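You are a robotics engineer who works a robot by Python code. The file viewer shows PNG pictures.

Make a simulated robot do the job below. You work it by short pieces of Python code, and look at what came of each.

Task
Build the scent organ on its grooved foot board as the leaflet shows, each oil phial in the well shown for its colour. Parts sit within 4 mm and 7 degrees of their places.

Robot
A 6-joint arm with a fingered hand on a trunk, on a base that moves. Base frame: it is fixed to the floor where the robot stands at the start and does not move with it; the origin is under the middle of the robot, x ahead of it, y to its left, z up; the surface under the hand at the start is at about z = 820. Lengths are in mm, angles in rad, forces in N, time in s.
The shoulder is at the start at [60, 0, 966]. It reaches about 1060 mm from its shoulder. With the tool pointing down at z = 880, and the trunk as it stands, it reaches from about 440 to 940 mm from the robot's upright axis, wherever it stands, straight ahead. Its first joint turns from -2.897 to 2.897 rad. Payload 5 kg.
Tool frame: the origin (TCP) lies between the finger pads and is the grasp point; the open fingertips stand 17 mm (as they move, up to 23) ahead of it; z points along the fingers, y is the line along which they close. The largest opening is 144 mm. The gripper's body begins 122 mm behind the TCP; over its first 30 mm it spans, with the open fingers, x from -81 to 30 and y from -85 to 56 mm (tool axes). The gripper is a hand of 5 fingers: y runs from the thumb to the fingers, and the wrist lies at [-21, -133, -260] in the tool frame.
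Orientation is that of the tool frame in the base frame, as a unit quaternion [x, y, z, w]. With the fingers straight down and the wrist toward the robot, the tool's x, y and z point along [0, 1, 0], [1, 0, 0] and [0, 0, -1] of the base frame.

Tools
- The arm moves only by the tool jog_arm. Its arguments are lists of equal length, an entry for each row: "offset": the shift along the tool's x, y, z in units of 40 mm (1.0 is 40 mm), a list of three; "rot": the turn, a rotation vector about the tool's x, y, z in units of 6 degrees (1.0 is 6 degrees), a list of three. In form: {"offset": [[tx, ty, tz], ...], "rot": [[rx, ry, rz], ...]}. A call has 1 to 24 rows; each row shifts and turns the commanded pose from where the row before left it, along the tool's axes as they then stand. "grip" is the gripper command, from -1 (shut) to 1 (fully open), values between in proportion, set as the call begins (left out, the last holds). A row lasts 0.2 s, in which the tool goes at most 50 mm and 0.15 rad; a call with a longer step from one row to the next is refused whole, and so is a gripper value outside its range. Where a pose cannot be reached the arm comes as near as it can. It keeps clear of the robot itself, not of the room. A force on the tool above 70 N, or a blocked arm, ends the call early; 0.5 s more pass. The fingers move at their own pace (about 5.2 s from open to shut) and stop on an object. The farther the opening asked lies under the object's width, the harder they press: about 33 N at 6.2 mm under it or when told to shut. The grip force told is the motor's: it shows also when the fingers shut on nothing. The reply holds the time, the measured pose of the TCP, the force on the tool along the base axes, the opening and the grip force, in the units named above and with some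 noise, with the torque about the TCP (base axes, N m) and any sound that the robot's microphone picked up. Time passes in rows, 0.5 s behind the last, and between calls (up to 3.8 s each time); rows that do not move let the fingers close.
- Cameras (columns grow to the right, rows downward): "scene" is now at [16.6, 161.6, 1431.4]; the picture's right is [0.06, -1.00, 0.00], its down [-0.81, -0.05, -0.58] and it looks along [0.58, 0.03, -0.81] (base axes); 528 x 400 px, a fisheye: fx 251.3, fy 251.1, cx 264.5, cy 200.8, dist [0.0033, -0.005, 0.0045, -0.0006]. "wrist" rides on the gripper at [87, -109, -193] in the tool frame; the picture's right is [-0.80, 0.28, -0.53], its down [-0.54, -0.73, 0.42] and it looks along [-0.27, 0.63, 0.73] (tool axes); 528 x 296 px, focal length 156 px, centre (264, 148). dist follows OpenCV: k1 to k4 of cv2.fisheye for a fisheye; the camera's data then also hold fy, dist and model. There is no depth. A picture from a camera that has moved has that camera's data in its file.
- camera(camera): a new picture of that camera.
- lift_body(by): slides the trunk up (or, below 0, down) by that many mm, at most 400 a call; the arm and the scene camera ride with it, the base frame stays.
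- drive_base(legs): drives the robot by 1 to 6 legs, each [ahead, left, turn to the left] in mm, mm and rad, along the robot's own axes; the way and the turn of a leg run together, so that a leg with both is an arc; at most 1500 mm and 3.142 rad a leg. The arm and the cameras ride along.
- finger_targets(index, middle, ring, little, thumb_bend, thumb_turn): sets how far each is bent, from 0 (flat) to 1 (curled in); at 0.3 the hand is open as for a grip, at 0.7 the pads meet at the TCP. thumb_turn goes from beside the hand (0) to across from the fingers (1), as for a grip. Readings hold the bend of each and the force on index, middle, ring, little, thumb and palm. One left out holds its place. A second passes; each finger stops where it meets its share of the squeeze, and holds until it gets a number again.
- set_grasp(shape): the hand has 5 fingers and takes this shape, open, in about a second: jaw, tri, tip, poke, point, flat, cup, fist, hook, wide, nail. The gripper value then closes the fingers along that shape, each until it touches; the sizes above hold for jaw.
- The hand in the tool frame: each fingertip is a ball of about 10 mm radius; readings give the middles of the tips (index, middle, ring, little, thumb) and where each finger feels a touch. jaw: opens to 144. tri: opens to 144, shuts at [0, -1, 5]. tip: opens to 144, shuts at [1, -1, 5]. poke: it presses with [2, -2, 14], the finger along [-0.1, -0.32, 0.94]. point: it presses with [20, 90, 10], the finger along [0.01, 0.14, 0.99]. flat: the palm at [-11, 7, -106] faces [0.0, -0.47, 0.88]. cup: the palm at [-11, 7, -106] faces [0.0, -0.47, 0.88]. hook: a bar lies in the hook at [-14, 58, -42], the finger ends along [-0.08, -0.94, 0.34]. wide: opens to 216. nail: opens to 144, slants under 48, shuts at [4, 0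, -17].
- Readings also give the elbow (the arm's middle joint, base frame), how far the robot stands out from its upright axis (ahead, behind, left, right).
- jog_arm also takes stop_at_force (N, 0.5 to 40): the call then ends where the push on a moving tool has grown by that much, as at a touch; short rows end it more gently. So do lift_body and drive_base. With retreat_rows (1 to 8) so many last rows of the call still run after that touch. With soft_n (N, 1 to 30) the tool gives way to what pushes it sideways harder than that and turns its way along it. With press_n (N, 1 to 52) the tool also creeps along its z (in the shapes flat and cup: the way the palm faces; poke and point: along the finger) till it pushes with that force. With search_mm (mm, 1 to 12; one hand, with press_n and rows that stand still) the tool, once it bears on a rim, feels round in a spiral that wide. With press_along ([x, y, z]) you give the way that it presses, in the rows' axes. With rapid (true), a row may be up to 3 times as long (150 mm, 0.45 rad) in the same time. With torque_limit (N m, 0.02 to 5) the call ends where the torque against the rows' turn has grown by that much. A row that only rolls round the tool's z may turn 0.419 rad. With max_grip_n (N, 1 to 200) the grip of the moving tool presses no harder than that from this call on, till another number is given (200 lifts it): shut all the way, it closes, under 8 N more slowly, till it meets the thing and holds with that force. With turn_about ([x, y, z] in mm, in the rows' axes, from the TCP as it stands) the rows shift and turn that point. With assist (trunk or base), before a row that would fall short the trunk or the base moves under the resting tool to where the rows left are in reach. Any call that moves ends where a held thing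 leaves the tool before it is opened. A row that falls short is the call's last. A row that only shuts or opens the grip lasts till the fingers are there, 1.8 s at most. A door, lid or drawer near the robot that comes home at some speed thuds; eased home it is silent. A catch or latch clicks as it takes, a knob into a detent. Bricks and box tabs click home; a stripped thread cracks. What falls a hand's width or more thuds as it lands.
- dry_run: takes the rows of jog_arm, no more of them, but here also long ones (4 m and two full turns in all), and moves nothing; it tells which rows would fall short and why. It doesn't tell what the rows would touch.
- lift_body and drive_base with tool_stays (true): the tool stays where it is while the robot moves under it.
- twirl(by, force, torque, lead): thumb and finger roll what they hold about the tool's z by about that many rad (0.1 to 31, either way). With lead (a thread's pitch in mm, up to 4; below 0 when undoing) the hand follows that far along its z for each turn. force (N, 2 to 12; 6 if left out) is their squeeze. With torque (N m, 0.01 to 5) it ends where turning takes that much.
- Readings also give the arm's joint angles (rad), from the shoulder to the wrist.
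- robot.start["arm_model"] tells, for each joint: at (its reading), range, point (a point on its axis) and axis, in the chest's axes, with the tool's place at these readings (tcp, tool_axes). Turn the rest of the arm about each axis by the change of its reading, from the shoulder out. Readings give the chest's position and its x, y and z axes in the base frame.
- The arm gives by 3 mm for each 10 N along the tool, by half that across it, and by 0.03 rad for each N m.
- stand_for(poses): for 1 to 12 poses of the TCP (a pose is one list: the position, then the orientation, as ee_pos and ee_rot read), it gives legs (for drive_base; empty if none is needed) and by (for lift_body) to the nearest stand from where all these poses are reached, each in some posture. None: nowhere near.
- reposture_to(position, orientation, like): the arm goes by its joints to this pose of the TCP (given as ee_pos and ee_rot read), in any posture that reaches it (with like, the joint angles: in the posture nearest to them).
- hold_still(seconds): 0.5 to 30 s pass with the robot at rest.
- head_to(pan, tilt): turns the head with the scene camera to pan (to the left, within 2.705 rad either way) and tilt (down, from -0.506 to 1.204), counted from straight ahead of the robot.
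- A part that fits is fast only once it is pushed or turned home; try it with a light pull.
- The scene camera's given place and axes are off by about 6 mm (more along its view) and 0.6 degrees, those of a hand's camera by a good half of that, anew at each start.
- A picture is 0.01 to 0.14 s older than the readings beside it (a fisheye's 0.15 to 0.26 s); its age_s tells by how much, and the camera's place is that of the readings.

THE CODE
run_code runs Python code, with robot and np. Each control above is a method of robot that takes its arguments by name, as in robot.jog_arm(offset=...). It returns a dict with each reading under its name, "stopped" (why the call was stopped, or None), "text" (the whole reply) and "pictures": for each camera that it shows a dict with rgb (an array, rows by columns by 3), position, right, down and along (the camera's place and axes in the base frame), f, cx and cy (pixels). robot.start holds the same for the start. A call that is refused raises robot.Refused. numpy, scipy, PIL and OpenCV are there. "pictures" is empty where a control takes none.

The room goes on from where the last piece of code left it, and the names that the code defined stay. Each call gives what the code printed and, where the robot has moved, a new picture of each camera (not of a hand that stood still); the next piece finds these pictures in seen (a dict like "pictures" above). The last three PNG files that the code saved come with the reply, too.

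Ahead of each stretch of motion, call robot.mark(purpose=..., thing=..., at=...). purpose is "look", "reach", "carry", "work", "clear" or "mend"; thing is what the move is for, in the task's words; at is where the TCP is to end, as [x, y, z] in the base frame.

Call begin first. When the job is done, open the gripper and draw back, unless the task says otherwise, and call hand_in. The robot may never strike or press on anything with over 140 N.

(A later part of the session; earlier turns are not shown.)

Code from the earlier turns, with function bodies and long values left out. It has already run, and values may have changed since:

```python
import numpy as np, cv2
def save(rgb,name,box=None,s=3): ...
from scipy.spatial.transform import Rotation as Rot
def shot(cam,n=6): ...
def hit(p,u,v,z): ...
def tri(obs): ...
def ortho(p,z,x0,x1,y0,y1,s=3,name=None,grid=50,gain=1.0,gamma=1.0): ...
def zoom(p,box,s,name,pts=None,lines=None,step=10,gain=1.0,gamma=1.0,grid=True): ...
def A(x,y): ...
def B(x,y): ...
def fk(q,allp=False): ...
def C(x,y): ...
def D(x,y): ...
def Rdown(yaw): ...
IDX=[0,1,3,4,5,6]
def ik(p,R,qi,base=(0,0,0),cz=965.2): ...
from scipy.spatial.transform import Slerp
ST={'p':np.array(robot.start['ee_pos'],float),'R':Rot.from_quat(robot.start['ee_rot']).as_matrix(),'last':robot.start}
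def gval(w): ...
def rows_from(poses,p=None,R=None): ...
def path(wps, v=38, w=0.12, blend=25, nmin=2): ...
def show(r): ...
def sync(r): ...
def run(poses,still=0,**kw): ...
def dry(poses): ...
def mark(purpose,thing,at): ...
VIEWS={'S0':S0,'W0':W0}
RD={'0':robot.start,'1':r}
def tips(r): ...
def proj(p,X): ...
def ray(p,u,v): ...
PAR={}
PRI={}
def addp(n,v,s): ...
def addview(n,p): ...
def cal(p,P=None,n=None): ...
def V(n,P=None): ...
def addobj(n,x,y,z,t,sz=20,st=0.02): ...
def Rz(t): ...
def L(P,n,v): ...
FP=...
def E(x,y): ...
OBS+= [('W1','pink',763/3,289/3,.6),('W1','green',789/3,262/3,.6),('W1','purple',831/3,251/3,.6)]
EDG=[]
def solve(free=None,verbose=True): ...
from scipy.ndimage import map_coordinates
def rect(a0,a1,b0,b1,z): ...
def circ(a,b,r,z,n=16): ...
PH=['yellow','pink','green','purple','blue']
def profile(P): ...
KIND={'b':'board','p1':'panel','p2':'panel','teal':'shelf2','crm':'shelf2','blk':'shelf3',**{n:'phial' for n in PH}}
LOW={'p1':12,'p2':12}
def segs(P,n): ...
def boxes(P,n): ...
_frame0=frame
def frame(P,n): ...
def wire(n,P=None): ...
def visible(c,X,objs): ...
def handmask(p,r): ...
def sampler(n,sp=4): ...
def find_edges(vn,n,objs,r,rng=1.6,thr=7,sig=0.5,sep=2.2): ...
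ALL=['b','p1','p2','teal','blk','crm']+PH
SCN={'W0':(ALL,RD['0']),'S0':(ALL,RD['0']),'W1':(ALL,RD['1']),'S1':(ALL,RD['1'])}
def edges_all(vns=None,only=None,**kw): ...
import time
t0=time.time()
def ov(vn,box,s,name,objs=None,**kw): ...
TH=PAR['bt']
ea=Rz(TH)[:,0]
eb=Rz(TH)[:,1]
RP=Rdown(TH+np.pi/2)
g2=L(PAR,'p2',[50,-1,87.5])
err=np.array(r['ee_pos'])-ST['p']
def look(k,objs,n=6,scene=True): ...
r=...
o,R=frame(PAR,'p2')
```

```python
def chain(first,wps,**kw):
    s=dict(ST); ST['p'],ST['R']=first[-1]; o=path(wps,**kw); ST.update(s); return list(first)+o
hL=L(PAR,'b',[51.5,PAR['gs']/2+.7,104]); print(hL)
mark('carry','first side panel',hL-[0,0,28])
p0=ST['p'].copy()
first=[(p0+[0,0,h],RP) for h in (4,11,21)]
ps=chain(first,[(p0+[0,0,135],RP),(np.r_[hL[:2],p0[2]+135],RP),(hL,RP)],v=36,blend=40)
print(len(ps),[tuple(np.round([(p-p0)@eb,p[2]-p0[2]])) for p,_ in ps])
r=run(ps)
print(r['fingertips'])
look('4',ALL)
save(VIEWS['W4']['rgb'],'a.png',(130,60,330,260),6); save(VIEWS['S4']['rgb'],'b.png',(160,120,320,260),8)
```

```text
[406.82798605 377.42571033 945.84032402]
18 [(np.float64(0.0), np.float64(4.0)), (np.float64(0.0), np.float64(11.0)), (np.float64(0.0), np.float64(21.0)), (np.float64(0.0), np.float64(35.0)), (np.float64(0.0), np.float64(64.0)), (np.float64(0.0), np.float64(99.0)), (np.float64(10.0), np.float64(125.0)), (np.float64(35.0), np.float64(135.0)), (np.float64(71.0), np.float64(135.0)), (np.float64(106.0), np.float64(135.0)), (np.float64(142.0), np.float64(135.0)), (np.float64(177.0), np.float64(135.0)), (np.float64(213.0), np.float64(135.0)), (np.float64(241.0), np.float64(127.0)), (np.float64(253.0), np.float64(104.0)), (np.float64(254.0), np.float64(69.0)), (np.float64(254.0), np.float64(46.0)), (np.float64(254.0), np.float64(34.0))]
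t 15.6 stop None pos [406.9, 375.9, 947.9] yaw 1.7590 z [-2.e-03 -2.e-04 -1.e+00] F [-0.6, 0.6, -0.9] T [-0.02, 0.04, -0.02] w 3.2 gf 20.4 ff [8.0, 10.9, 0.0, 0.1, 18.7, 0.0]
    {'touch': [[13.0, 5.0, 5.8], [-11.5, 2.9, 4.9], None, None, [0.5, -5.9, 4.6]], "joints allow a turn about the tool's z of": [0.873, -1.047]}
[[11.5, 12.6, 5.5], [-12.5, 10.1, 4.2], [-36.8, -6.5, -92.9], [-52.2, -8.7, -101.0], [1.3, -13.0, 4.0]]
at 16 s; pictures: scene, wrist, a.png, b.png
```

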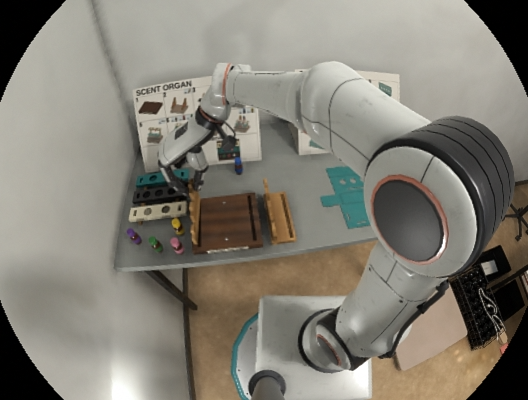

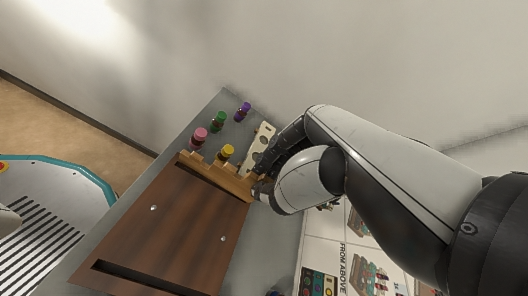

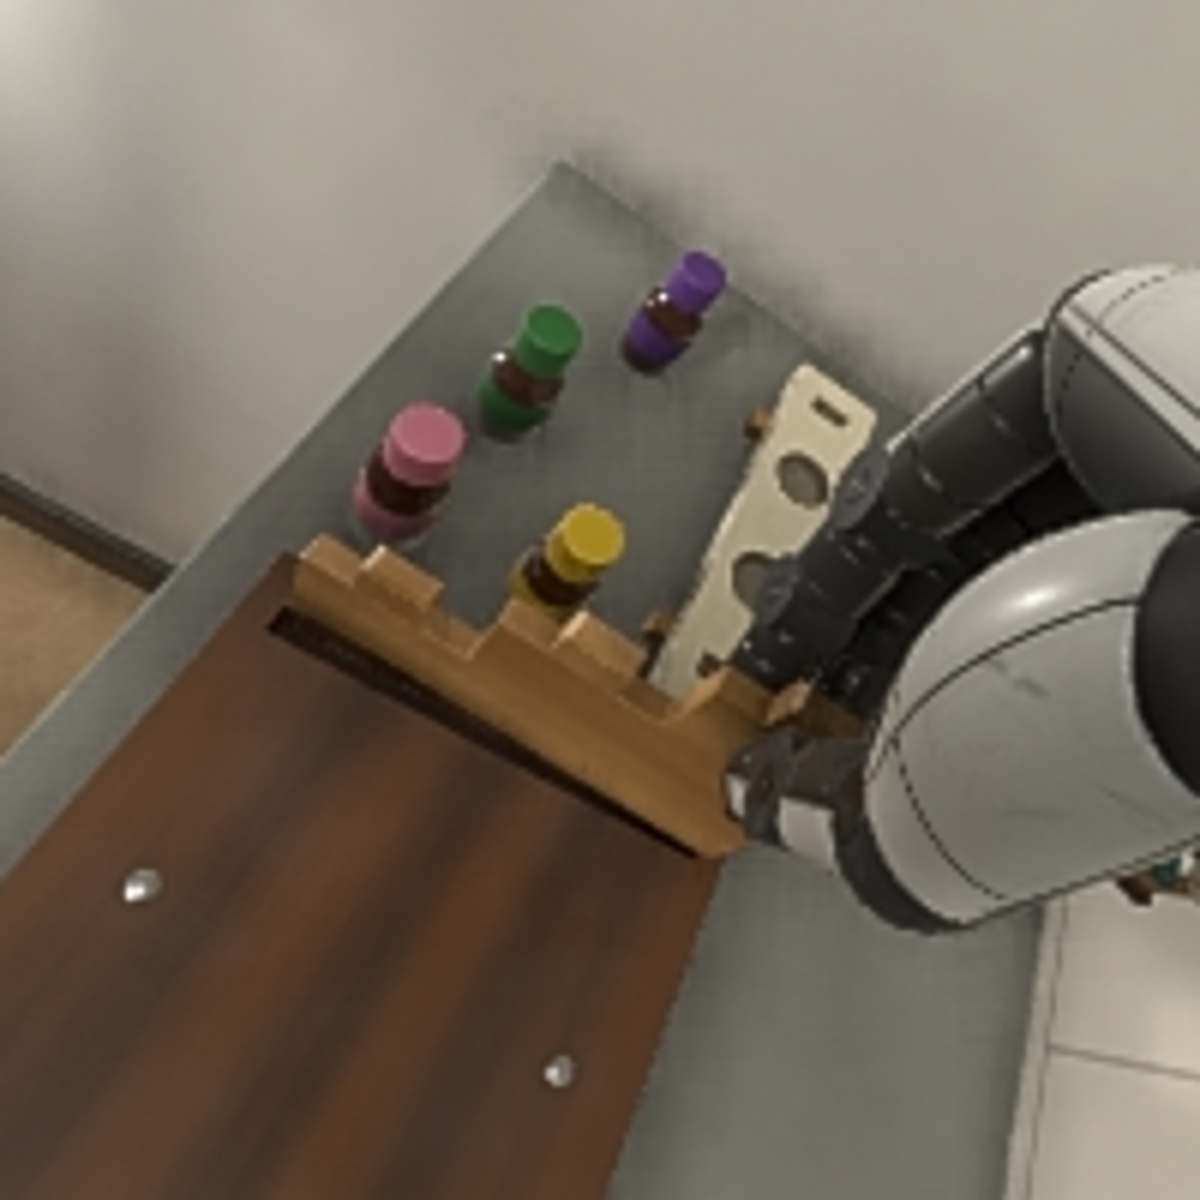

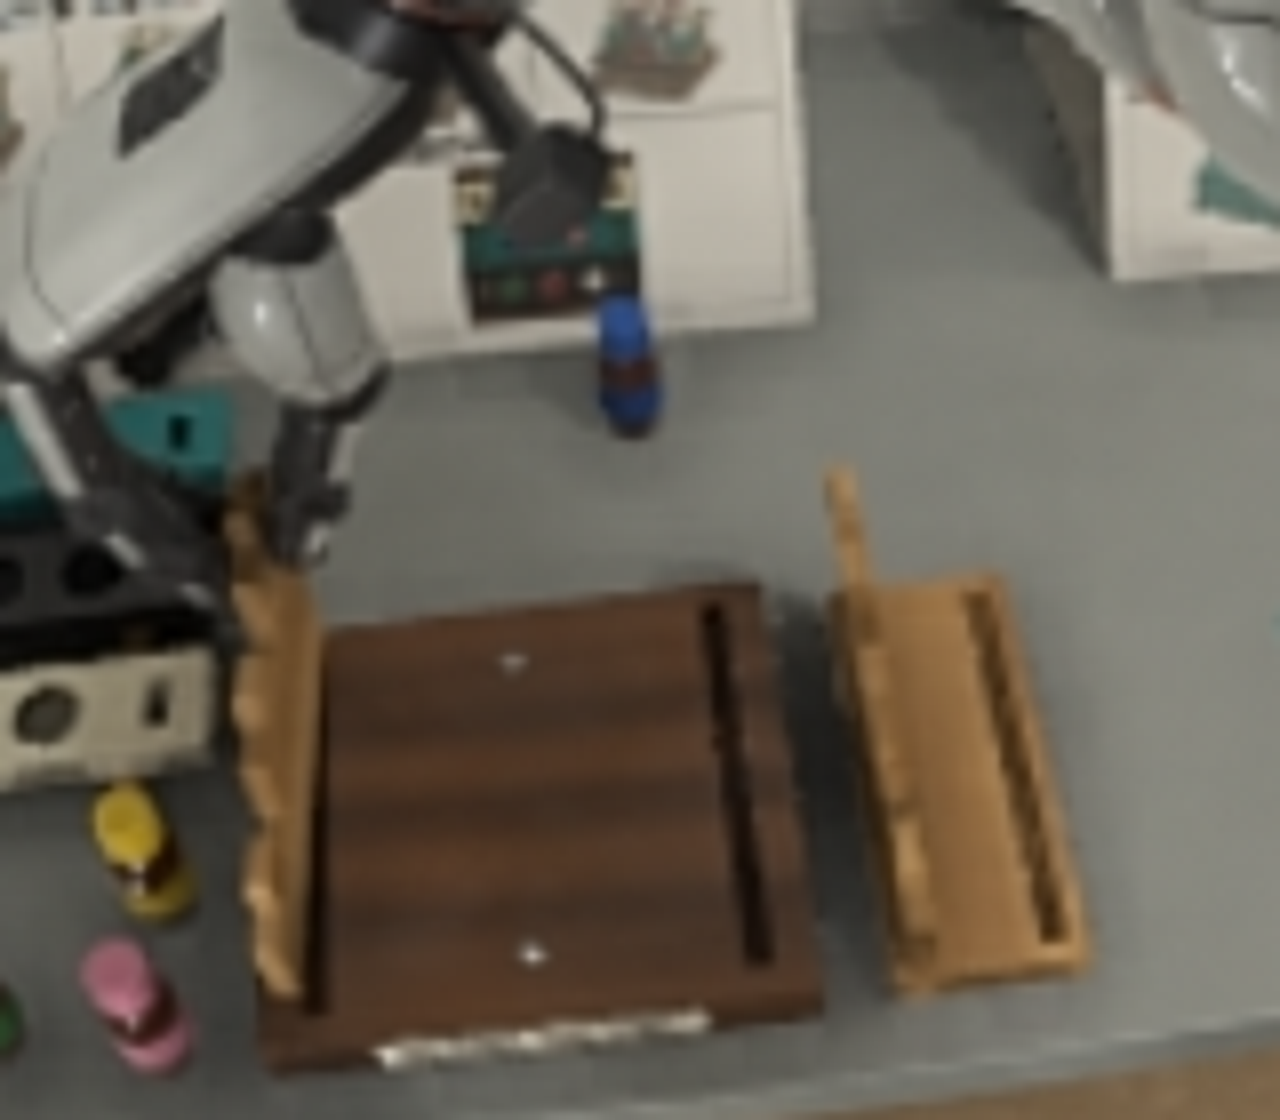

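```python
addp('pb',0,4)
_segs0=segs
def segs(P,n):
    s=_segs0(P,n)
    if KIND[n]=='panel' and LOW.get(n,0)==0: s[...,2]=np.where(np.abs(s[...,2])<1e-9,P['pb'],s[...,2])
    return s
def newobj(n,kind,o,t,low=0,st=.15):
    addobj(n,o[0],o[1],o[2],t,st=st); PRI[n+'t']=(t,.2); KIND[n]=kind; LOW[n]=low
def okeys(n): return [n+k for k in('x','y','z','t','ra','rb')]
def vkeys(*vs): return [v+'_'+k+a for v in vs for k in 'tr' for a in 'xyz']
def fitlocal(vns,names,pts=(),extra=(),its=3,refs=('b',),rng=1.6,viewfree=True,keep=False):
    so,se=list(OBS),list(EDG); OBS[:]=[]; EDG[:]=[]
    try:
        for i,(vn,n,loc,u,v) in enumerate(pts):
            FP[f'tmp{i}']=lambda P,n=n,loc=loc:L(P,n,loc); OBS.append((vn,f'tmp{i}',u,v,.8))
        keys=sum([okeys(n) if n+'ra' in PAR else [k for k in (n+'x',n+'y',n+'t') if k in PAR] for n in names],[])
        if pts: solve(keys)
        for it in range(its):
            EDG[:]=edges_all(vns,only=list(names)+list(refs),rng=rng if it==0 else 1.4)
            solve(keys+list(extra)+(vkeys(*vns) if viewfree else []),verbose=it==its-1)
    finally: OBS[:]=so; EDG[:]=se
newobj('h4','panel',L(PAR,'b',[0,PAR['gs']/2,18]),TH)
for v in('W4','S4'): SCN[v]=([n for n in ALL if n not in('p1','p2')]+['h4'],RD['4'])
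for v in('W3','S3'): SCN[v]=(['crm']+PH,RD['3'])
w=lambda x,y:(130+x/6,60+y/6); s=lambda x,y:(160+x/8,120+y/8)
fitlocal(['W4','S4'],['h4'],pts=[('W4','h4',[-50,0,43.5],*w(402,575)),('W4','h4',[0,0,73.5],*w(603,643)),('W4','h4',[-75,-4,0],*w(293,592)),('W4','h4',[75,-4,0],*w(718,860)),('W4','h4',[-75,4,30],*w(321,533)),('W4','h4',[25,4,90],*w(726,661)),
   ('S4','h4',[-75,-4,0],*s(302,995)),('S4','h4',[75,-4,0],*s(324,625))],extra=['pb'],refs=('b','crm','yellow','pink','green','purple'))
ov('W4',(160,130,290,220),10,'a.png',objs=['b','h4']); ov('S4',(175,165,225,260),12,'b.png',objs=['b','h4'])
```

```text
rms 0.35 22 h4x 357.7±0.7; h4y 367.5±1; h4z 859.8±2; h4t 0.1279±0.01; h4ra 0.01929±0.02; h4rb -0.02553±0.01
rms 0.61 744 h4x 356.7±0.3; h4y 368±0.4; h4z 859.1±0.7; h4t 0.1414±0.003; h4ra 0.01253±0.007; h4rb -0.002631±0.007; pb -2.896±1
at 16 s; pictures: a.png, b.png
```

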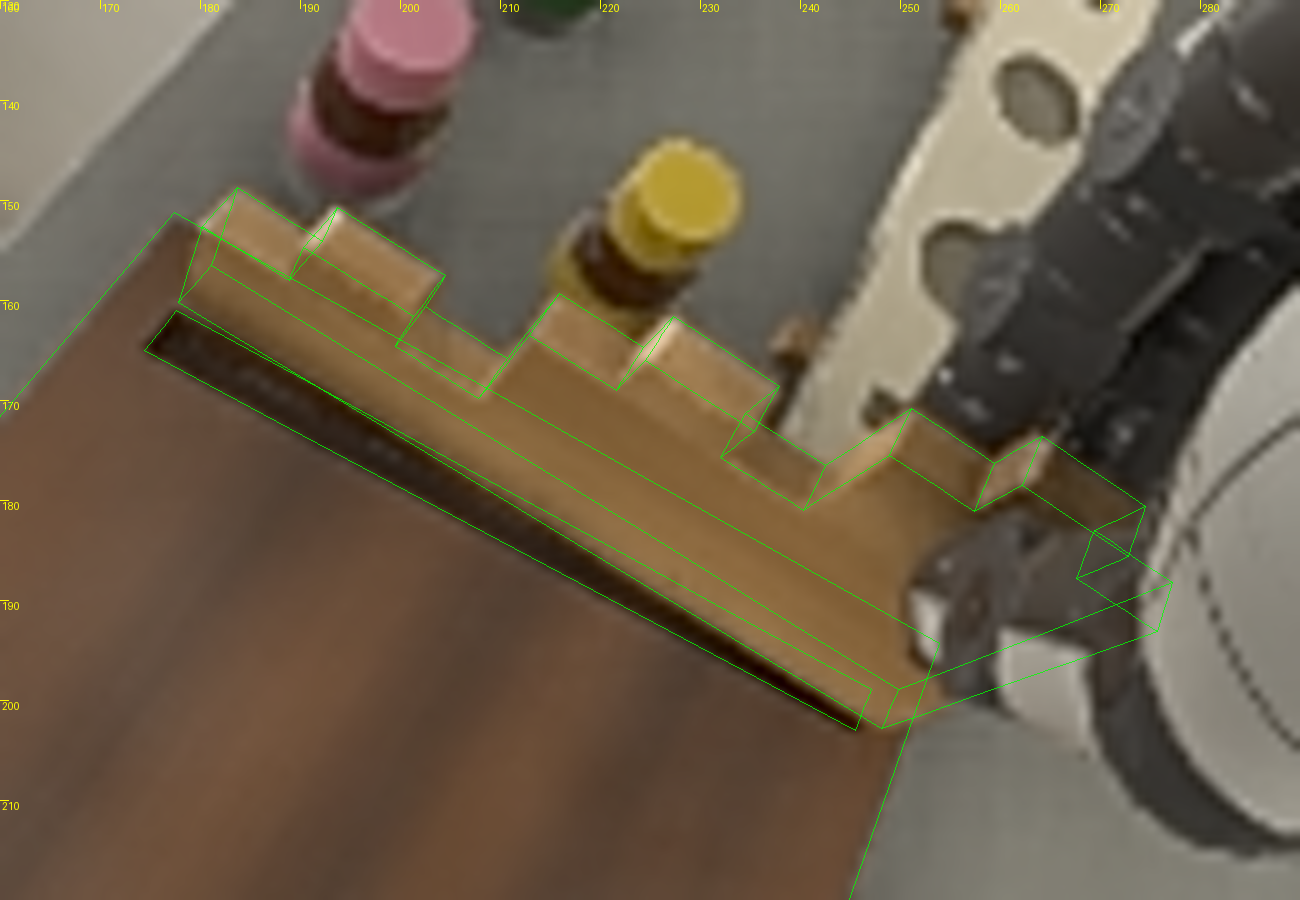

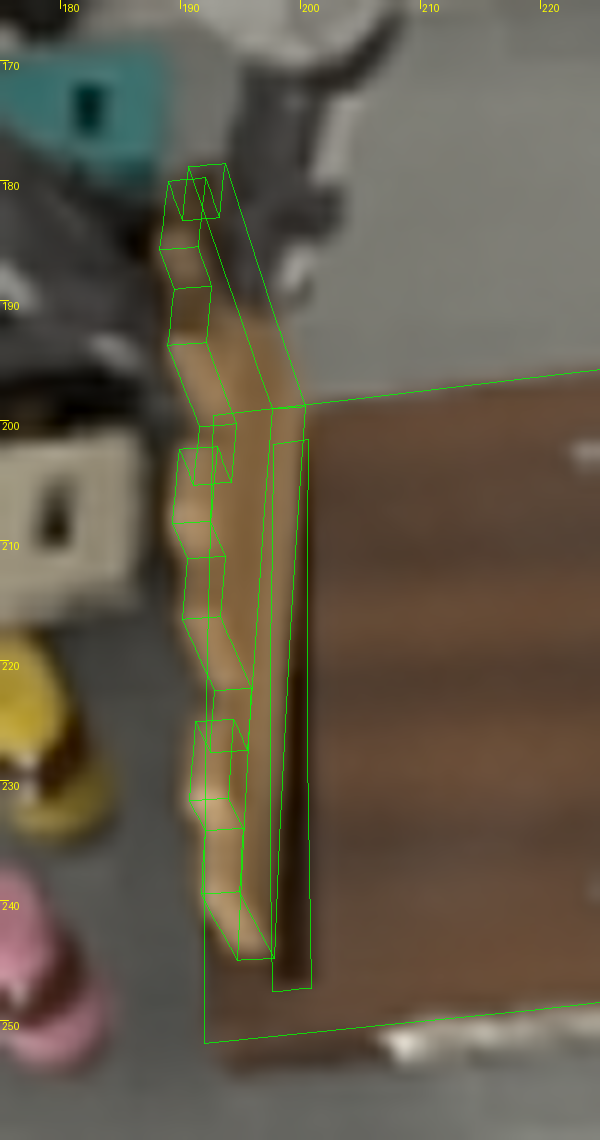

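```python
def camM(p):
    M=np.stack([p['right'],p['down'],p['along']],1); U,_,Vt=np.linalg.svd(M); return U@Vt
offs=[];Ms=[]
for k in '01234':
    R=Rot.from_quat(RD[k]['ee_rot']).as_matrix(); p=VIEWS['W'+k]
    offs.append(R.T@(p['position']-RD[k]['ee_pos'])); Ms.append(R.T@camM(p)); print(k,offs[-1].round(2))
MC=Rot.from_matrix(Ms).mean().as_matrix()
offs=[(camM(VIEWS['W'+k])@MC.T).T@(VIEWS['W'+k]['position']-RD[k]['ee_pos']) for k in '01234']; print(np.round(offs,2)); OC=np.mean(offs,0)
def tcp_of(p):
    R=camM(p)@MC.T; return p['position']-R@OC,R
cm={'1':([400.5,162,965],Rdown(.197+np.pi/2)),'2':([451.8,128.9,949.8],RP),'3':(g2,RP),'4':(hL,RP)}
prev={'1':([402,170,970],Rdown(.197+np.pi/2-.09)),'2':([449,131,950.7],RP),'3':(g2+[0,0,5],RP),'4':(hL+[0,0,5],RP)}
for k in '1234':
    p,R=tcp_of(VIEWS['W'+k]); qi=RD[k]['joint angles']
    qc,_=ik(cm[k][0],cm[k][1],qi); qm,_=ik(p,R,qi); qp,_=ik(*prev[k],qi)
    print(k,(p-cm[k][0]).round(2),(1e3*Rot.from_matrix(R@cm[k][1].T).as_rotvec()).round(1),'dq',(1e3*(qm-qc))[IDX].round(1),'dir',(1e3*(qc-qp))[IDX].round(0))
print({k:round(PAR[k],4) for k in vkeys('W4','S4')})
```

```text
0 [  86.13 -109.67 -193.57]
1 [  88.31 -111.31 -192.3 ]
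2 [  88.62 -110.56 -191.51]
3 [  88.44 -110.6  -192.75]
4 [  88.98 -109.73 -191.14]
[[  86.44 -109.37 -193.6 ]
 [  88.58 -111.19 -192.24]
 [  88.3  -110.4  -191.74]
 [  88.76 -110.79 -192.5 ]
 [  88.41 -110.11 -191.18]]
1 [ 0.79 -1.8   0.39] [-0.1  0.7  0.5] dq [ 4.7  2.2 -3.1 -3.4  5.6 -5.3] dir [  14.   31.  -17.  -40.   65. -115.]
2 [-0.19  0.23 -0.81] [-1.1  0.2  5.1] dq [-1.7  1.9 -0.4 -2.1  0.8 -3.3] dir [ 5.  8. -7. -2.  2. -5.]
3 [1.07 0.2  0.57] [-0.4  0.7  4.9] dq [-1.2  4.5 -6.6 -3.9  5.4 -3. ] dir [  0.   5.   7.   7. -13.  -3.]
4 [-0.29 -1.33  0.99] [-1.7 -1.4 -3.1] dq [ 0.7 -4.8  2.5 -3.1 -0.4  4.4] dir [  0.   4.   8.   8. -11.  -5.]
{'W4_tx': np.float64(0.1478), 'W4_ty': np.float64(-0.6699), 'W4_tz': np.float64(-0.4432), 'W4_rx': np.float64(0.0012), 'W4_ry': np.float64(-0.0003), 'W4_rz': np.float64(0.0009), 'S4_tx': np.float64(0.0886), 'S4_ty': np.float64(0.0034), 'S4_tz': np.float64(0.0862), 'S4_rx': np.float64(0.0001), 'S4_ry': np.float64(0.0003), 'S4_rz': np.float64(-0.0002)}
at 16 s; pictures: none, as the robot has not moved
```

```python
def corr(n,o_des,R_des):
    o,R=frame(PAR,n); dR=R_des@R.T
    return o_des+dR@(ST['p']-o), dR@ST['R']
def rel(n,o_des,R_des,pts=None):
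    o,R=frame(PAR,n); print(n,'offset',(R_des.T@(o-o_des)).round(2),'rot',Rot.from_matrix(R_des.T@R).as_rotvec().round(4))
    if pts is not None: print('  pts',((L(PAR,n,pts)-o_des)@R_des-np.array(pts)).round(2).tolist())
oL=L(PAR,'b',[0,PAR['gs']/2,-PAR['pb']]); RB=Rz(PAR['bt'])
BP=[[-75,0,PAR['pb']],[75,0,PAR['pb']]]
rel('h4',oL,RB,BP)
p,R=corr('h4',oL+[0,0,3.5],RB)
r=run(path([(p,R)],v=8,w=.03),still=1)
BASE=['b','teal','blk','crm']+PH
look('5',BASE+['h5']); newobj('h5','panel',oL+[0,0,3.5],TH)
fitlocal(['W5','S5'],['h5'],extra=['pb'],refs=('b','crm','yellow','pink','green','purple'),rng=2)
rel('h5',oL,RB,BP)
ov('W5',(160,130,290,220),10,'a.png',objs=['b','h5']); ov('S5',(175,165,225,260),12,'b.png',objs=['b','h5'])
```

```text
h4 offset [ 0.53  1.01 14.4 ] rot [ 0.0125 -0.0029 -0.0501]
  pts [[0.63, 4.8, 14.2], [0.44, -2.71, 14.59]]
t 16.7 stop None pos [404.2, 379.1, 934.5] yaw 1.8133 z [-8.000e-04 -1.020e-02 -9.999e-01] F [-0.2, 0.0, -0.8] T [0.01, -0.05, -0.03] w 2.8 gf 20.0 ff [7.8, 11.0, 0.0, 0.0, 19.0, 0.0]
    {'touch': [[12.9, 4.2, 5.8], [-11.8, 0.9, 4.9], None, None, [-0.9, -5.7, 3.7]], "joints allow a turn about the tool's z of": [0.873, -1.047]}
rms 0.67 696 h5x 356.9±0.4; h5y 369±0.4; h5z 847.4±0.8; h5t 0.1689±0.004; h5ra 0.005585±0.007; h5rb 0.006448±0.008; pb -2.722±1
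h5 offset [0.9  1.89 2.64] rot [ 0.0057  0.0064 -0.0225]
  pts [[0.9, 3.6, 3.12], [0.86, 0.22, 2.16]]
at 17 s; pictures: scene, wrist, a.png, b.png
```

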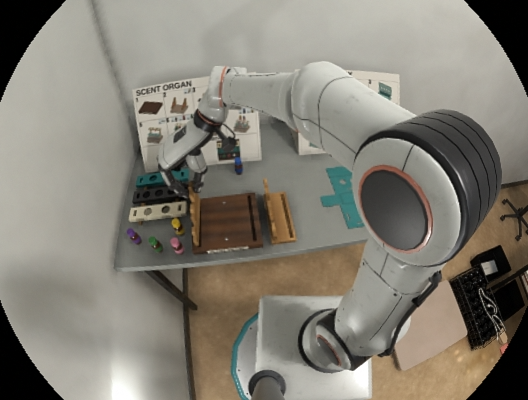

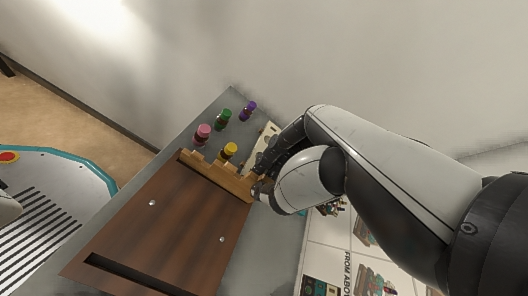

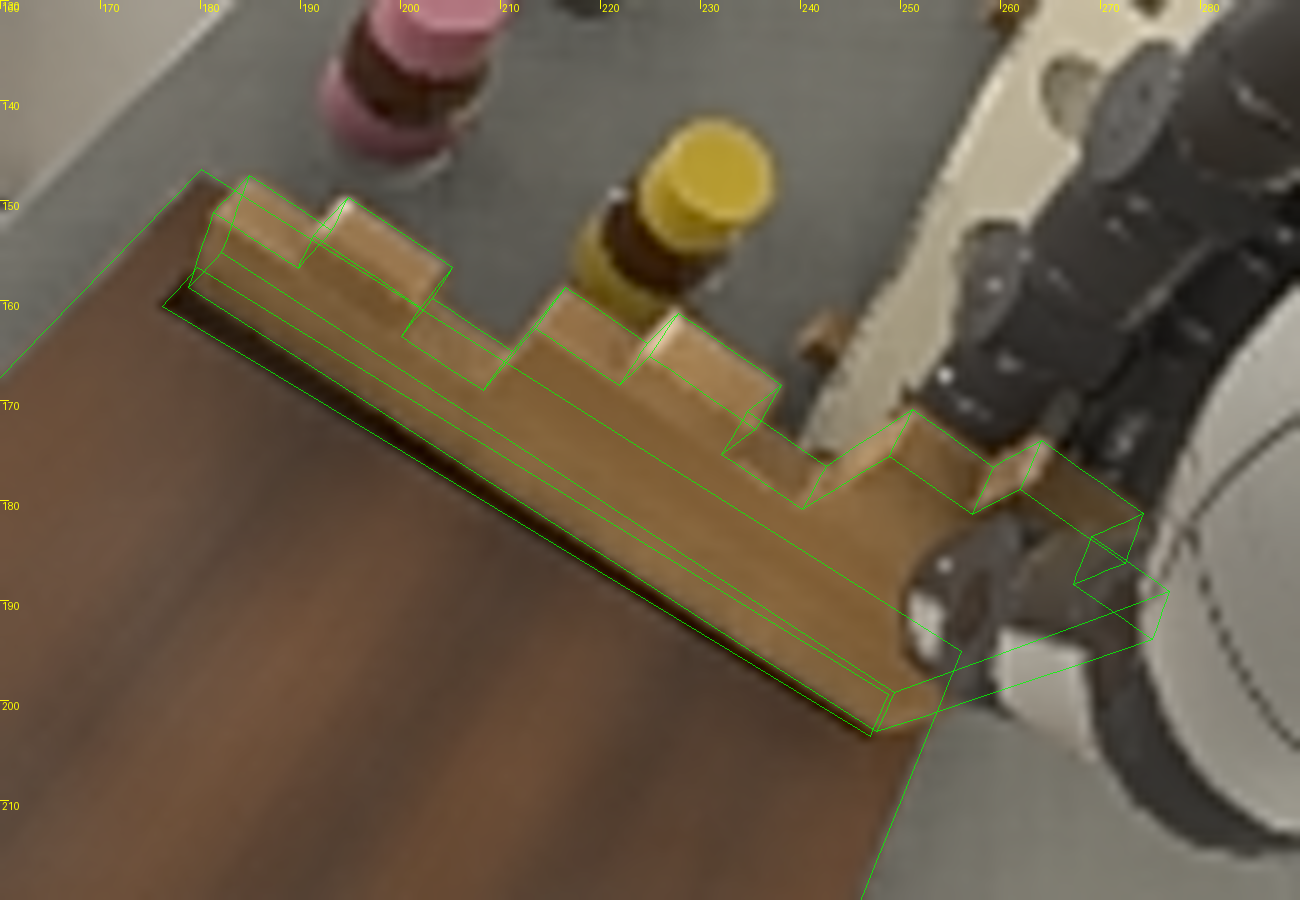

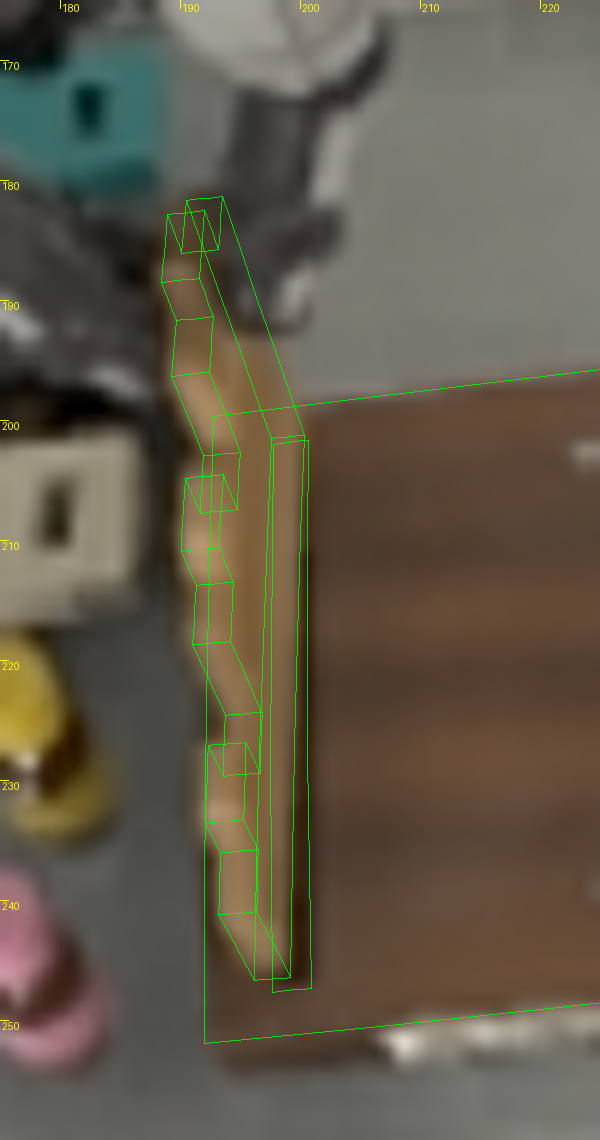

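```python
def pose_panel(oG,back,pitch,dyaw=0):
    # back: place of the back bottom corner relative to its place at the rim
    R=RB@Rz(dyaw)@Rot.from_rotvec([0,pitch,0]).as_matrix(); c=np.array([75,0,PAR['pb']])
    return oG+RB@(c+np.array(back,float))-R@c,R
w1=corr('h5',*pose_panel(oL,[-.8,0,1],0.025,.008)); w2=corr('h5',*pose_panel(oL,[-.6,0,-4.5],0.05,.012))
r=run(path([w1,w2],v=4,w=.025,blend=1),stop_at_force=4)
print(r['fingertips'])
o,R=pose_panel(oL,[-.6,0,-4.5],0.05)
look('6',BASE+['h6']); newobj('h6','panel',o,TH,low=6); PAR['h6rb']=.05
fitlocal(['W6','S6'],['h6'],refs=('b','crm','yellow','pink','green','purple'),rng=2)
rel('h6',oL,RB,BP)
ov('W6',(160,130,290,220),10,'a.png',objs=['b','h6']); ov('S6',(175,165,225,260),12,'b.png',objs=['b','h6']); zoom(V('W6'),(160,130,290,220),10,'c.png',grid=False,gamma=.8)
```

```text
t 18.3 stop stopped in row 5: the force on the tool changed by as much as was asked; the commanded pose now lies on the row's line, as far along as the tool got pos [409.0, 377.7, 933.4] yaw 1.8441 z [-0.0372 -0.0233 -0.999 ] F [0.2, -0.1, -0.3] T [0.05, -0.04, 0.0] w 2.7 gf 20.1 ff [8.0, 10.8, 0.0, 0.0, 18.9, 0.0]
    {'touch': [[13.2, 4.0, 5.7], [-12.2, 2.5, 5.2], None, None, [-0.5, -6.6, 3.2]], "joints allow a turn about the tool's z of": [4.014, -0.873], 'stopped in row 5': "the force on the tool changed by as much as was asked; the commanded pose now lies on the row's line, as far along as the tool got"}
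[[11.5, 12.6, 5.5], [-12.5, 10.1, 4.2], [-36.8, -6.5, -92.9], [-52.2, -8.7, -101.0], [0.7, -14.4, 4.4]]
rms 0.66 653 h6x 355.8±0.4; h6y 365.6±0.5; h6z 846.3±0.8; h6t 0.1947±0.005; h6ra -0.0008844±0.01; h6rb 0.03561±0.009
h6 offset [-0.81 -1.19  1.61] rot [-0.0009  0.0356  0.0032]
  pts [[-0.87, -1.44, 4.28], [-0.96, -0.96, -1.06]]
at 18 s; pictures: scene, wrist, a.png, b.png, c.png
```

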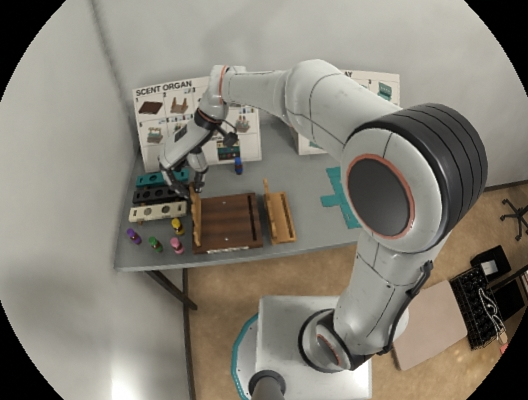

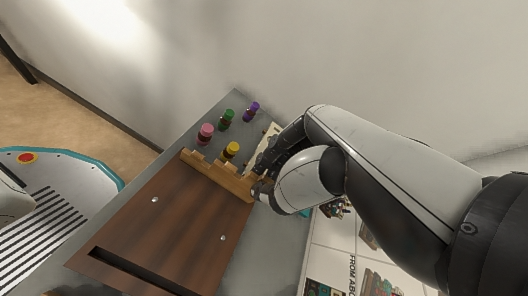

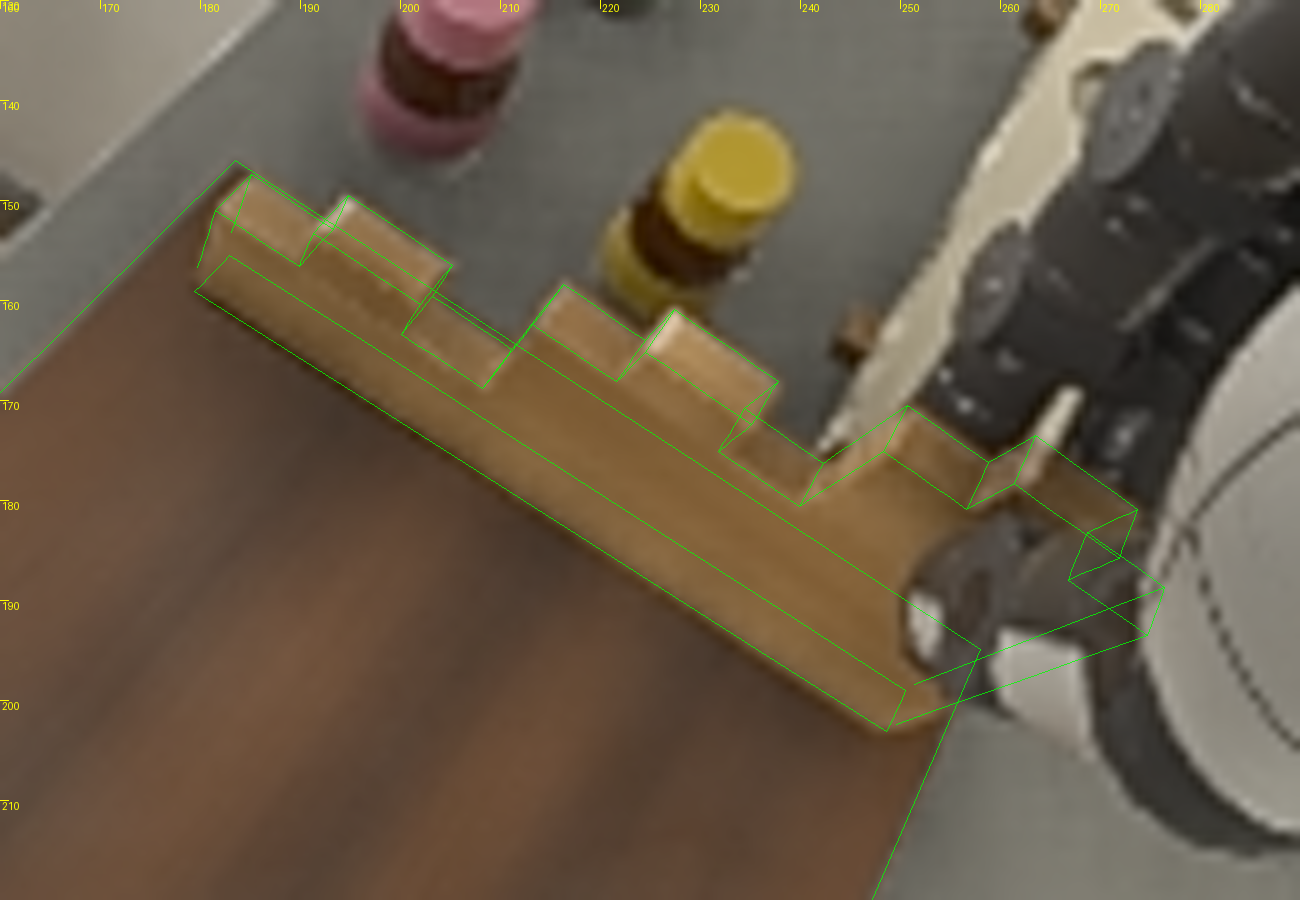

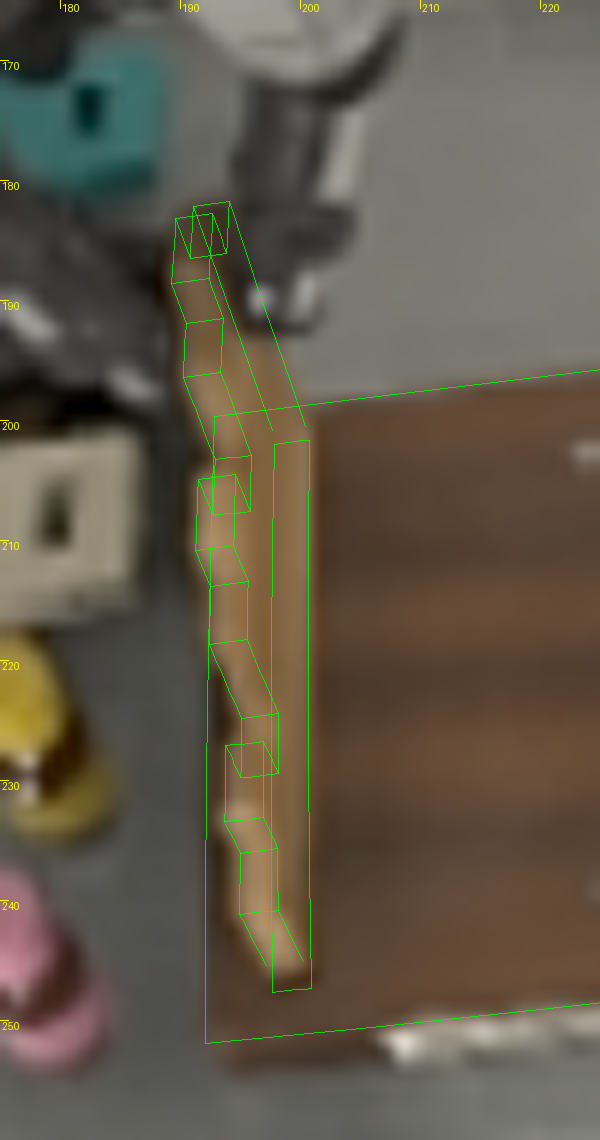

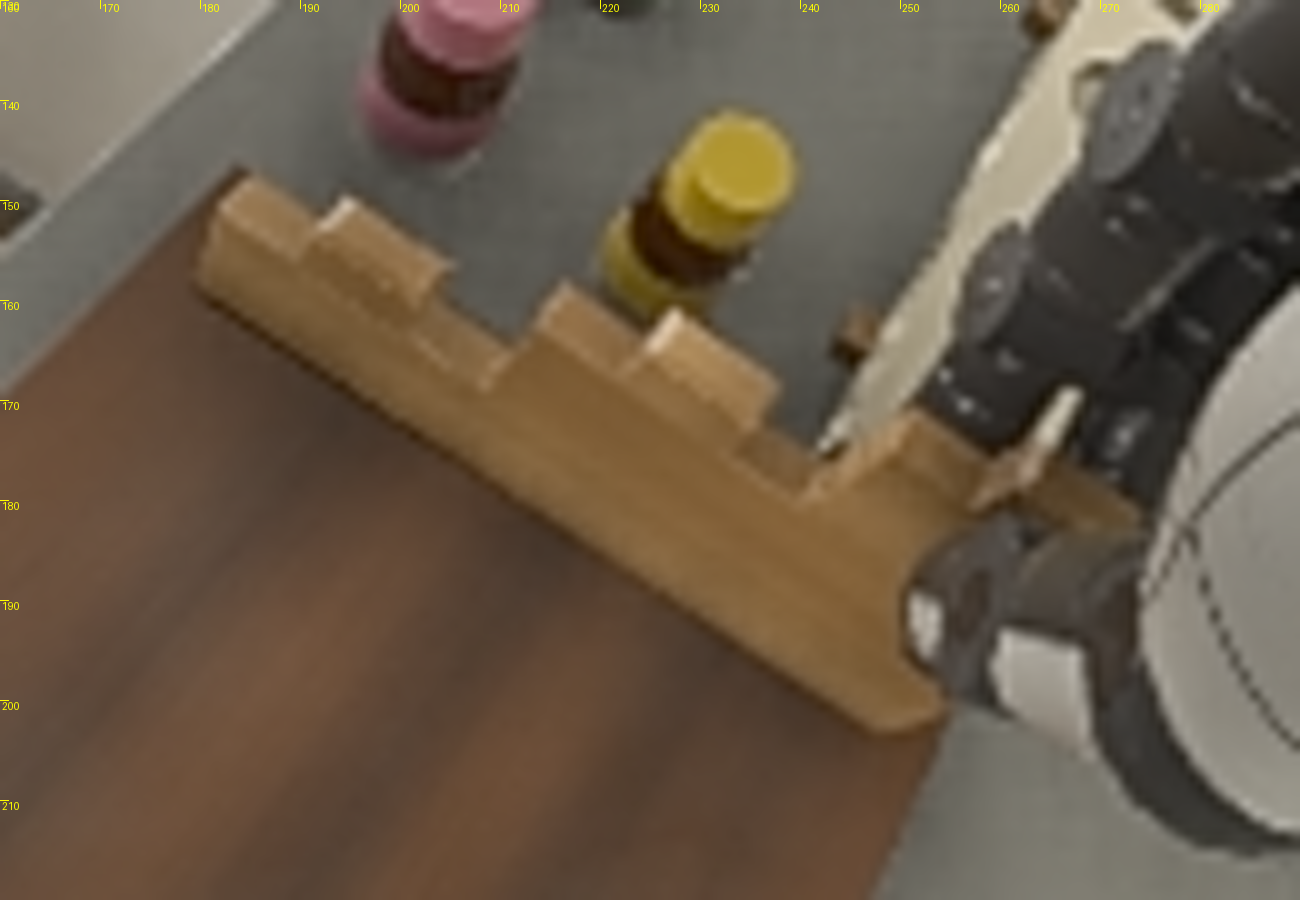

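```python
w1=corr('h6',*pose_panel(oL,[-.6,.2,-.8],0.036,0)); w2=corr('h6',*pose_panel(oL,[-.3,.2,-6],0.03,0)); w3=corr('h6',*pose_panel(oL,[0,.2,-9],0.0,0))
ps=[w1]+[(w1[0]+(w2[0]-w1[0])*t,w2[1]) for t in (.2,.6,1)]+[((w2[0]+w3[0])/2,Slerp([0,1],Rot.from_matrix([w2[1],w3[1]]))(.5).as_matrix()),w3]
r=run(ps,stop_at_force=5)
def carry_pose(n,k0,k1):
    # pose of held thing n (fitted in view k0) carried along to view k1
    p0,R0=tcp_of(VIEWS['W'+k0]); p1,R1=tcp_of(VIEWS['W'+k1]); o,R=frame(PAR,n); dR=R1@R0.T; return p1+dR@(o-p0),dR@R
def setpose(n,kind,o,R,low=0):
    t=np.arctan2(R[1,0]-R[0,1],R[0,0]+R[1,1]); newobj(n,kind,o,t,low=low); rv=Rot.from_matrix(Rz(t).T@R).as_rotvec(); PAR[n+'ra'],PAR[n+'rb']=rv[:2]
look('7',BASE+['h7']); setpose('h7','panel',*carry_pose('h6','6','7'),low=10)
rel('h7',oL,RB,BP)
fitlocal(['W7','S7'],['h7'],refs=('b','crm','yellow','pink','green','purple'),rng=2)
rel('h7',oL,RB,BP)
ov('W7',(160,130,290,220),10,'a.png',objs=['b','h7']); zoom(V('W7'),(160,130,290,220),10,'c.png',grid=False,gamma=.8)
```

```text
t 20.0 stop None pos [404.5, 379.4, 923.9] yaw 1.8456 z [-0.0057 -0.0169 -0.9998] F [-0.8, -0.4, -0.2] T [-0.03, 0.0, 0.05] w 3.4 gf 20.3 ff [8.1, 11.5, 0.1, 0.0, 19.7, 0.1]
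    {'touch': [[13.7, 3.3, 5.1], [-13.3, 2.5, 5.2], None, None, [-0.8, -6.4, 3.8]], "joints allow a turn about the tool's z of": [0.873, -1.047]}
h7 offset [-2.36  2.39 -9.69] rot [-0.0001  0.0067  0.0027]
  pts [[-2.37, 2.18, -9.19], [-2.38, 2.59, -10.19]]
rms 0.61 636 h7x 355.5±0.5; h7y 367.2±0.7; h7z 836.9±0.8; h7t 0.1941±0.006; h7ra 0.002077±0.01; h7rb -0.0009827±0.009
h7 offset [-0.84  0.47 -7.83] rot [ 0.0021 -0.001   0.0027]
  pts [[-0.84, 0.28, -7.91], [-0.84, 0.68, -7.76]]
at 20 s; pictures: scene, wrist, a.png, c.png
```

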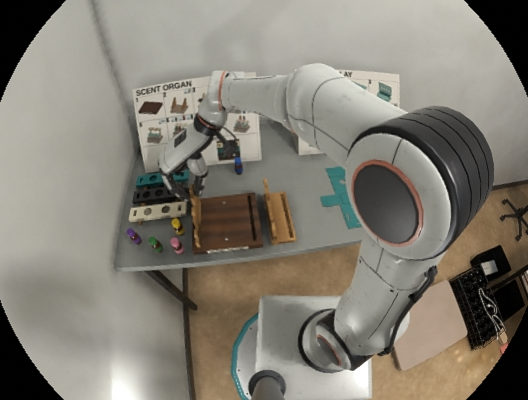

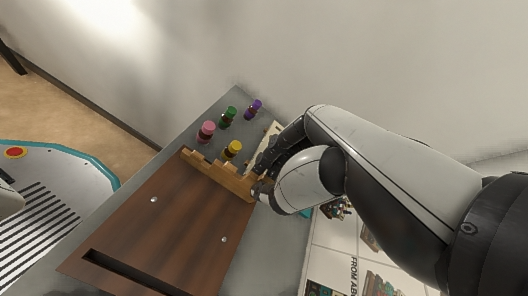

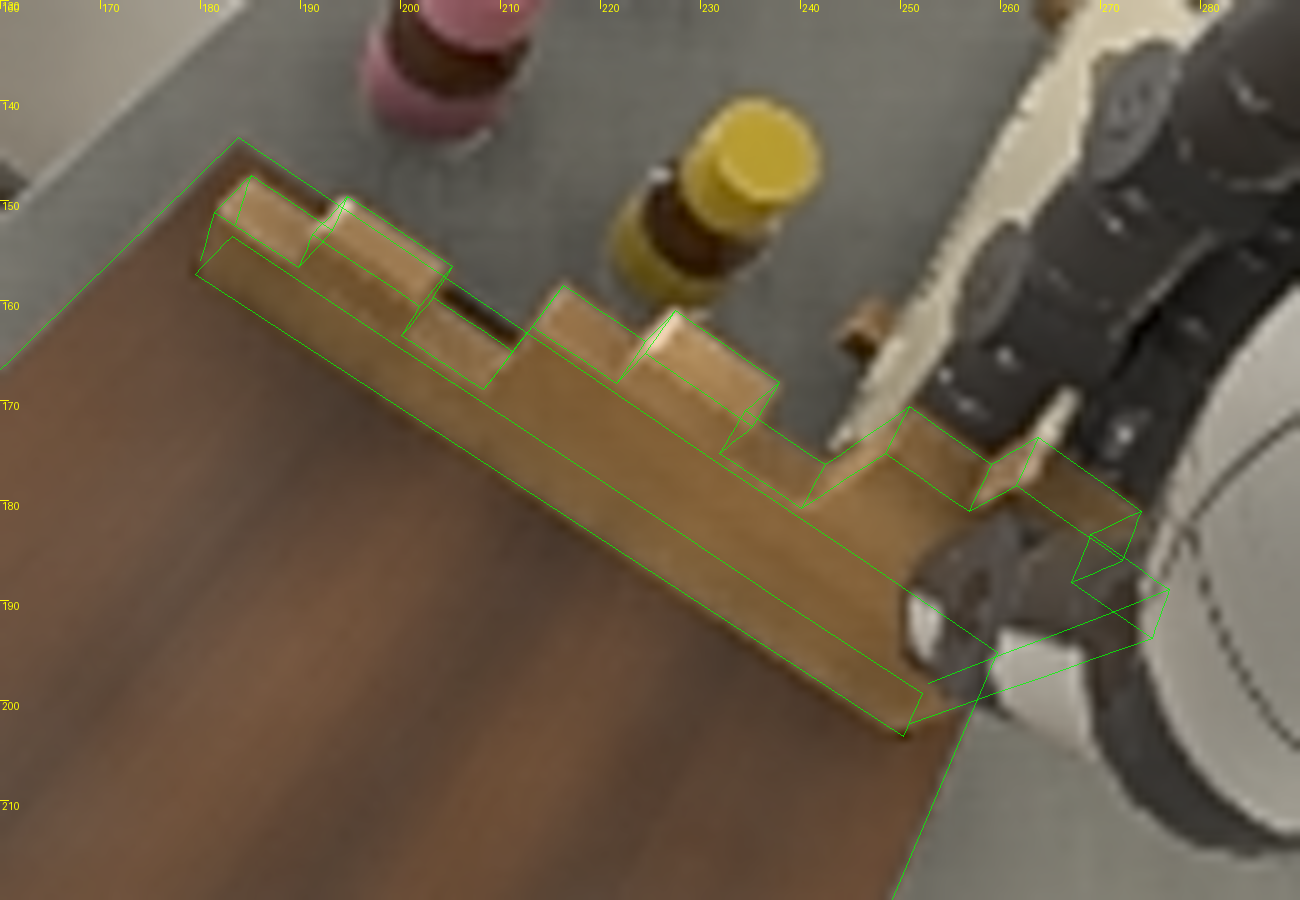

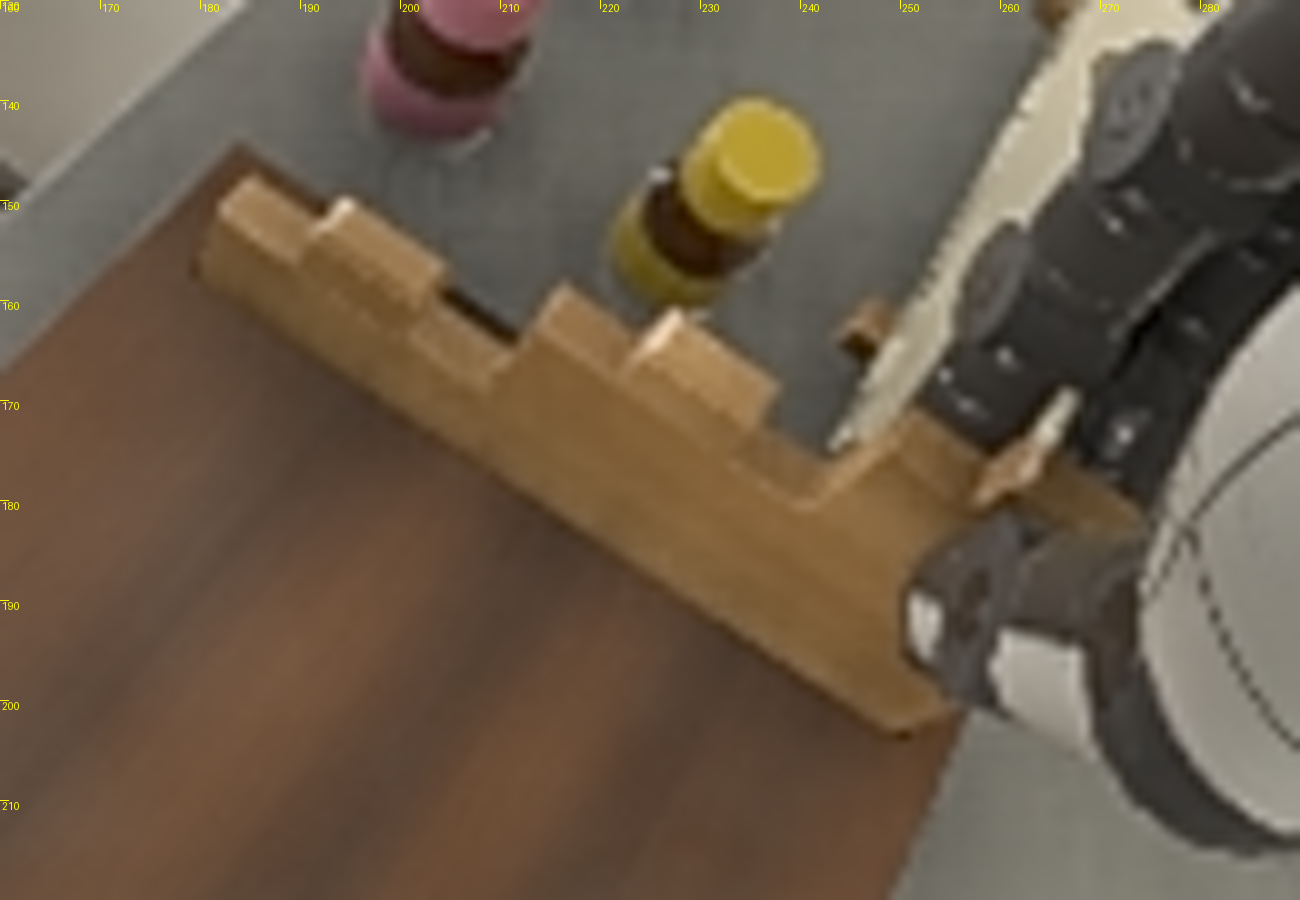

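```python
mark('work','first side panel',ST['p']-[0,0,10])
p0=ST['p'].copy()
r=run([(p0+ea*.4-[0,0,h],ST['R']) for h in np.arange(2,17,2)],stop_at_force=10)
print(r['text'])
```

```text
t 21.7 stop stopped in row 6: the force on the tool changed by as much as was asked; the commanded pose now lies on the row's line, as far along as the tool got pos [405.7, 379.8, 919.8] yaw 1.8456 z [ 5.000e-04 -1.810e-02 -9.998e-01] F [-1.8, -0.7, 1.4] T [-0.03, 0.05, -0.02] w 3.7 gf 20.2 ff [8.7, 10.9, 0.0, 0.0, 20.0, 0.1]
    {'touch': [[13.0, 4.5, 5.3], [-12.7, 1.2, 4.4], None, None, [0.1, -7.7, 4.2]], "joints allow a turn about the tool's z of": [0.873, -1.047], 'stopped in row 6': "the force on the tool changed by as much as was asked; the commanded pose now lies on the row's line, as far along as the tool got"}
clock: 21.7
ee_pos: [405.7, 379.8, 919.8]
ee_rot: [-0.137, 0.991, -0.009, -0.001]
force: [-1.8, -0.7, 1.4]
wrist_torque: [-0.03, 0.05, -0.02]
width: 3.7
grip_force: 20.2
shape: tri
bend: [0.7, 0.71, 1.0, 1.0, 0.69, 1.0]
finger forces: [8.7, 10.9, 0.0, 0.0, 20.0, 0.1]
fingertips: [[11.9, 11.2, 4.3], [-14.1, 8.2, 4.3], [-36.8, -6.5, -92.9], [-52.2, -8.7, -101.0], [0.6, -15.1, 4.6]]
touch: [[13.0, 4.5, 5.3], [-12.7, 1.2, 4.4], -, -, [0.1, -7.7, 4.2]]
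joint angles: [-0.576, 0.134, 0.0, 1.847, 0.347, 1.258, -1.936]
elbow: [130.7, 47.1, 1310.6]
joints allow a turn about the tool's z of: [0.873, -1.047]
trunk travel left (down, up): [-375.0, 215.0]
robot x, y, heading: [1.2, 3.6, 0.0]
stands out: [519.0, 319.0, 453.0, 319.0]
chest position: [1.3, 0.3, 965.1]
chest axes: [[1.0, 0.0, -0.0005], [0.0, 1.0, -0.0012], [0.0005, 0.0012, 1.0]]
head pan, tilt: [0.056, 0.946]
stopped in row 6: the force on the tool changed by as much as was asked; the commanded pose now lies on the row's line, as far along as the tool got
at 22 s; pictures: scene, wrist
```

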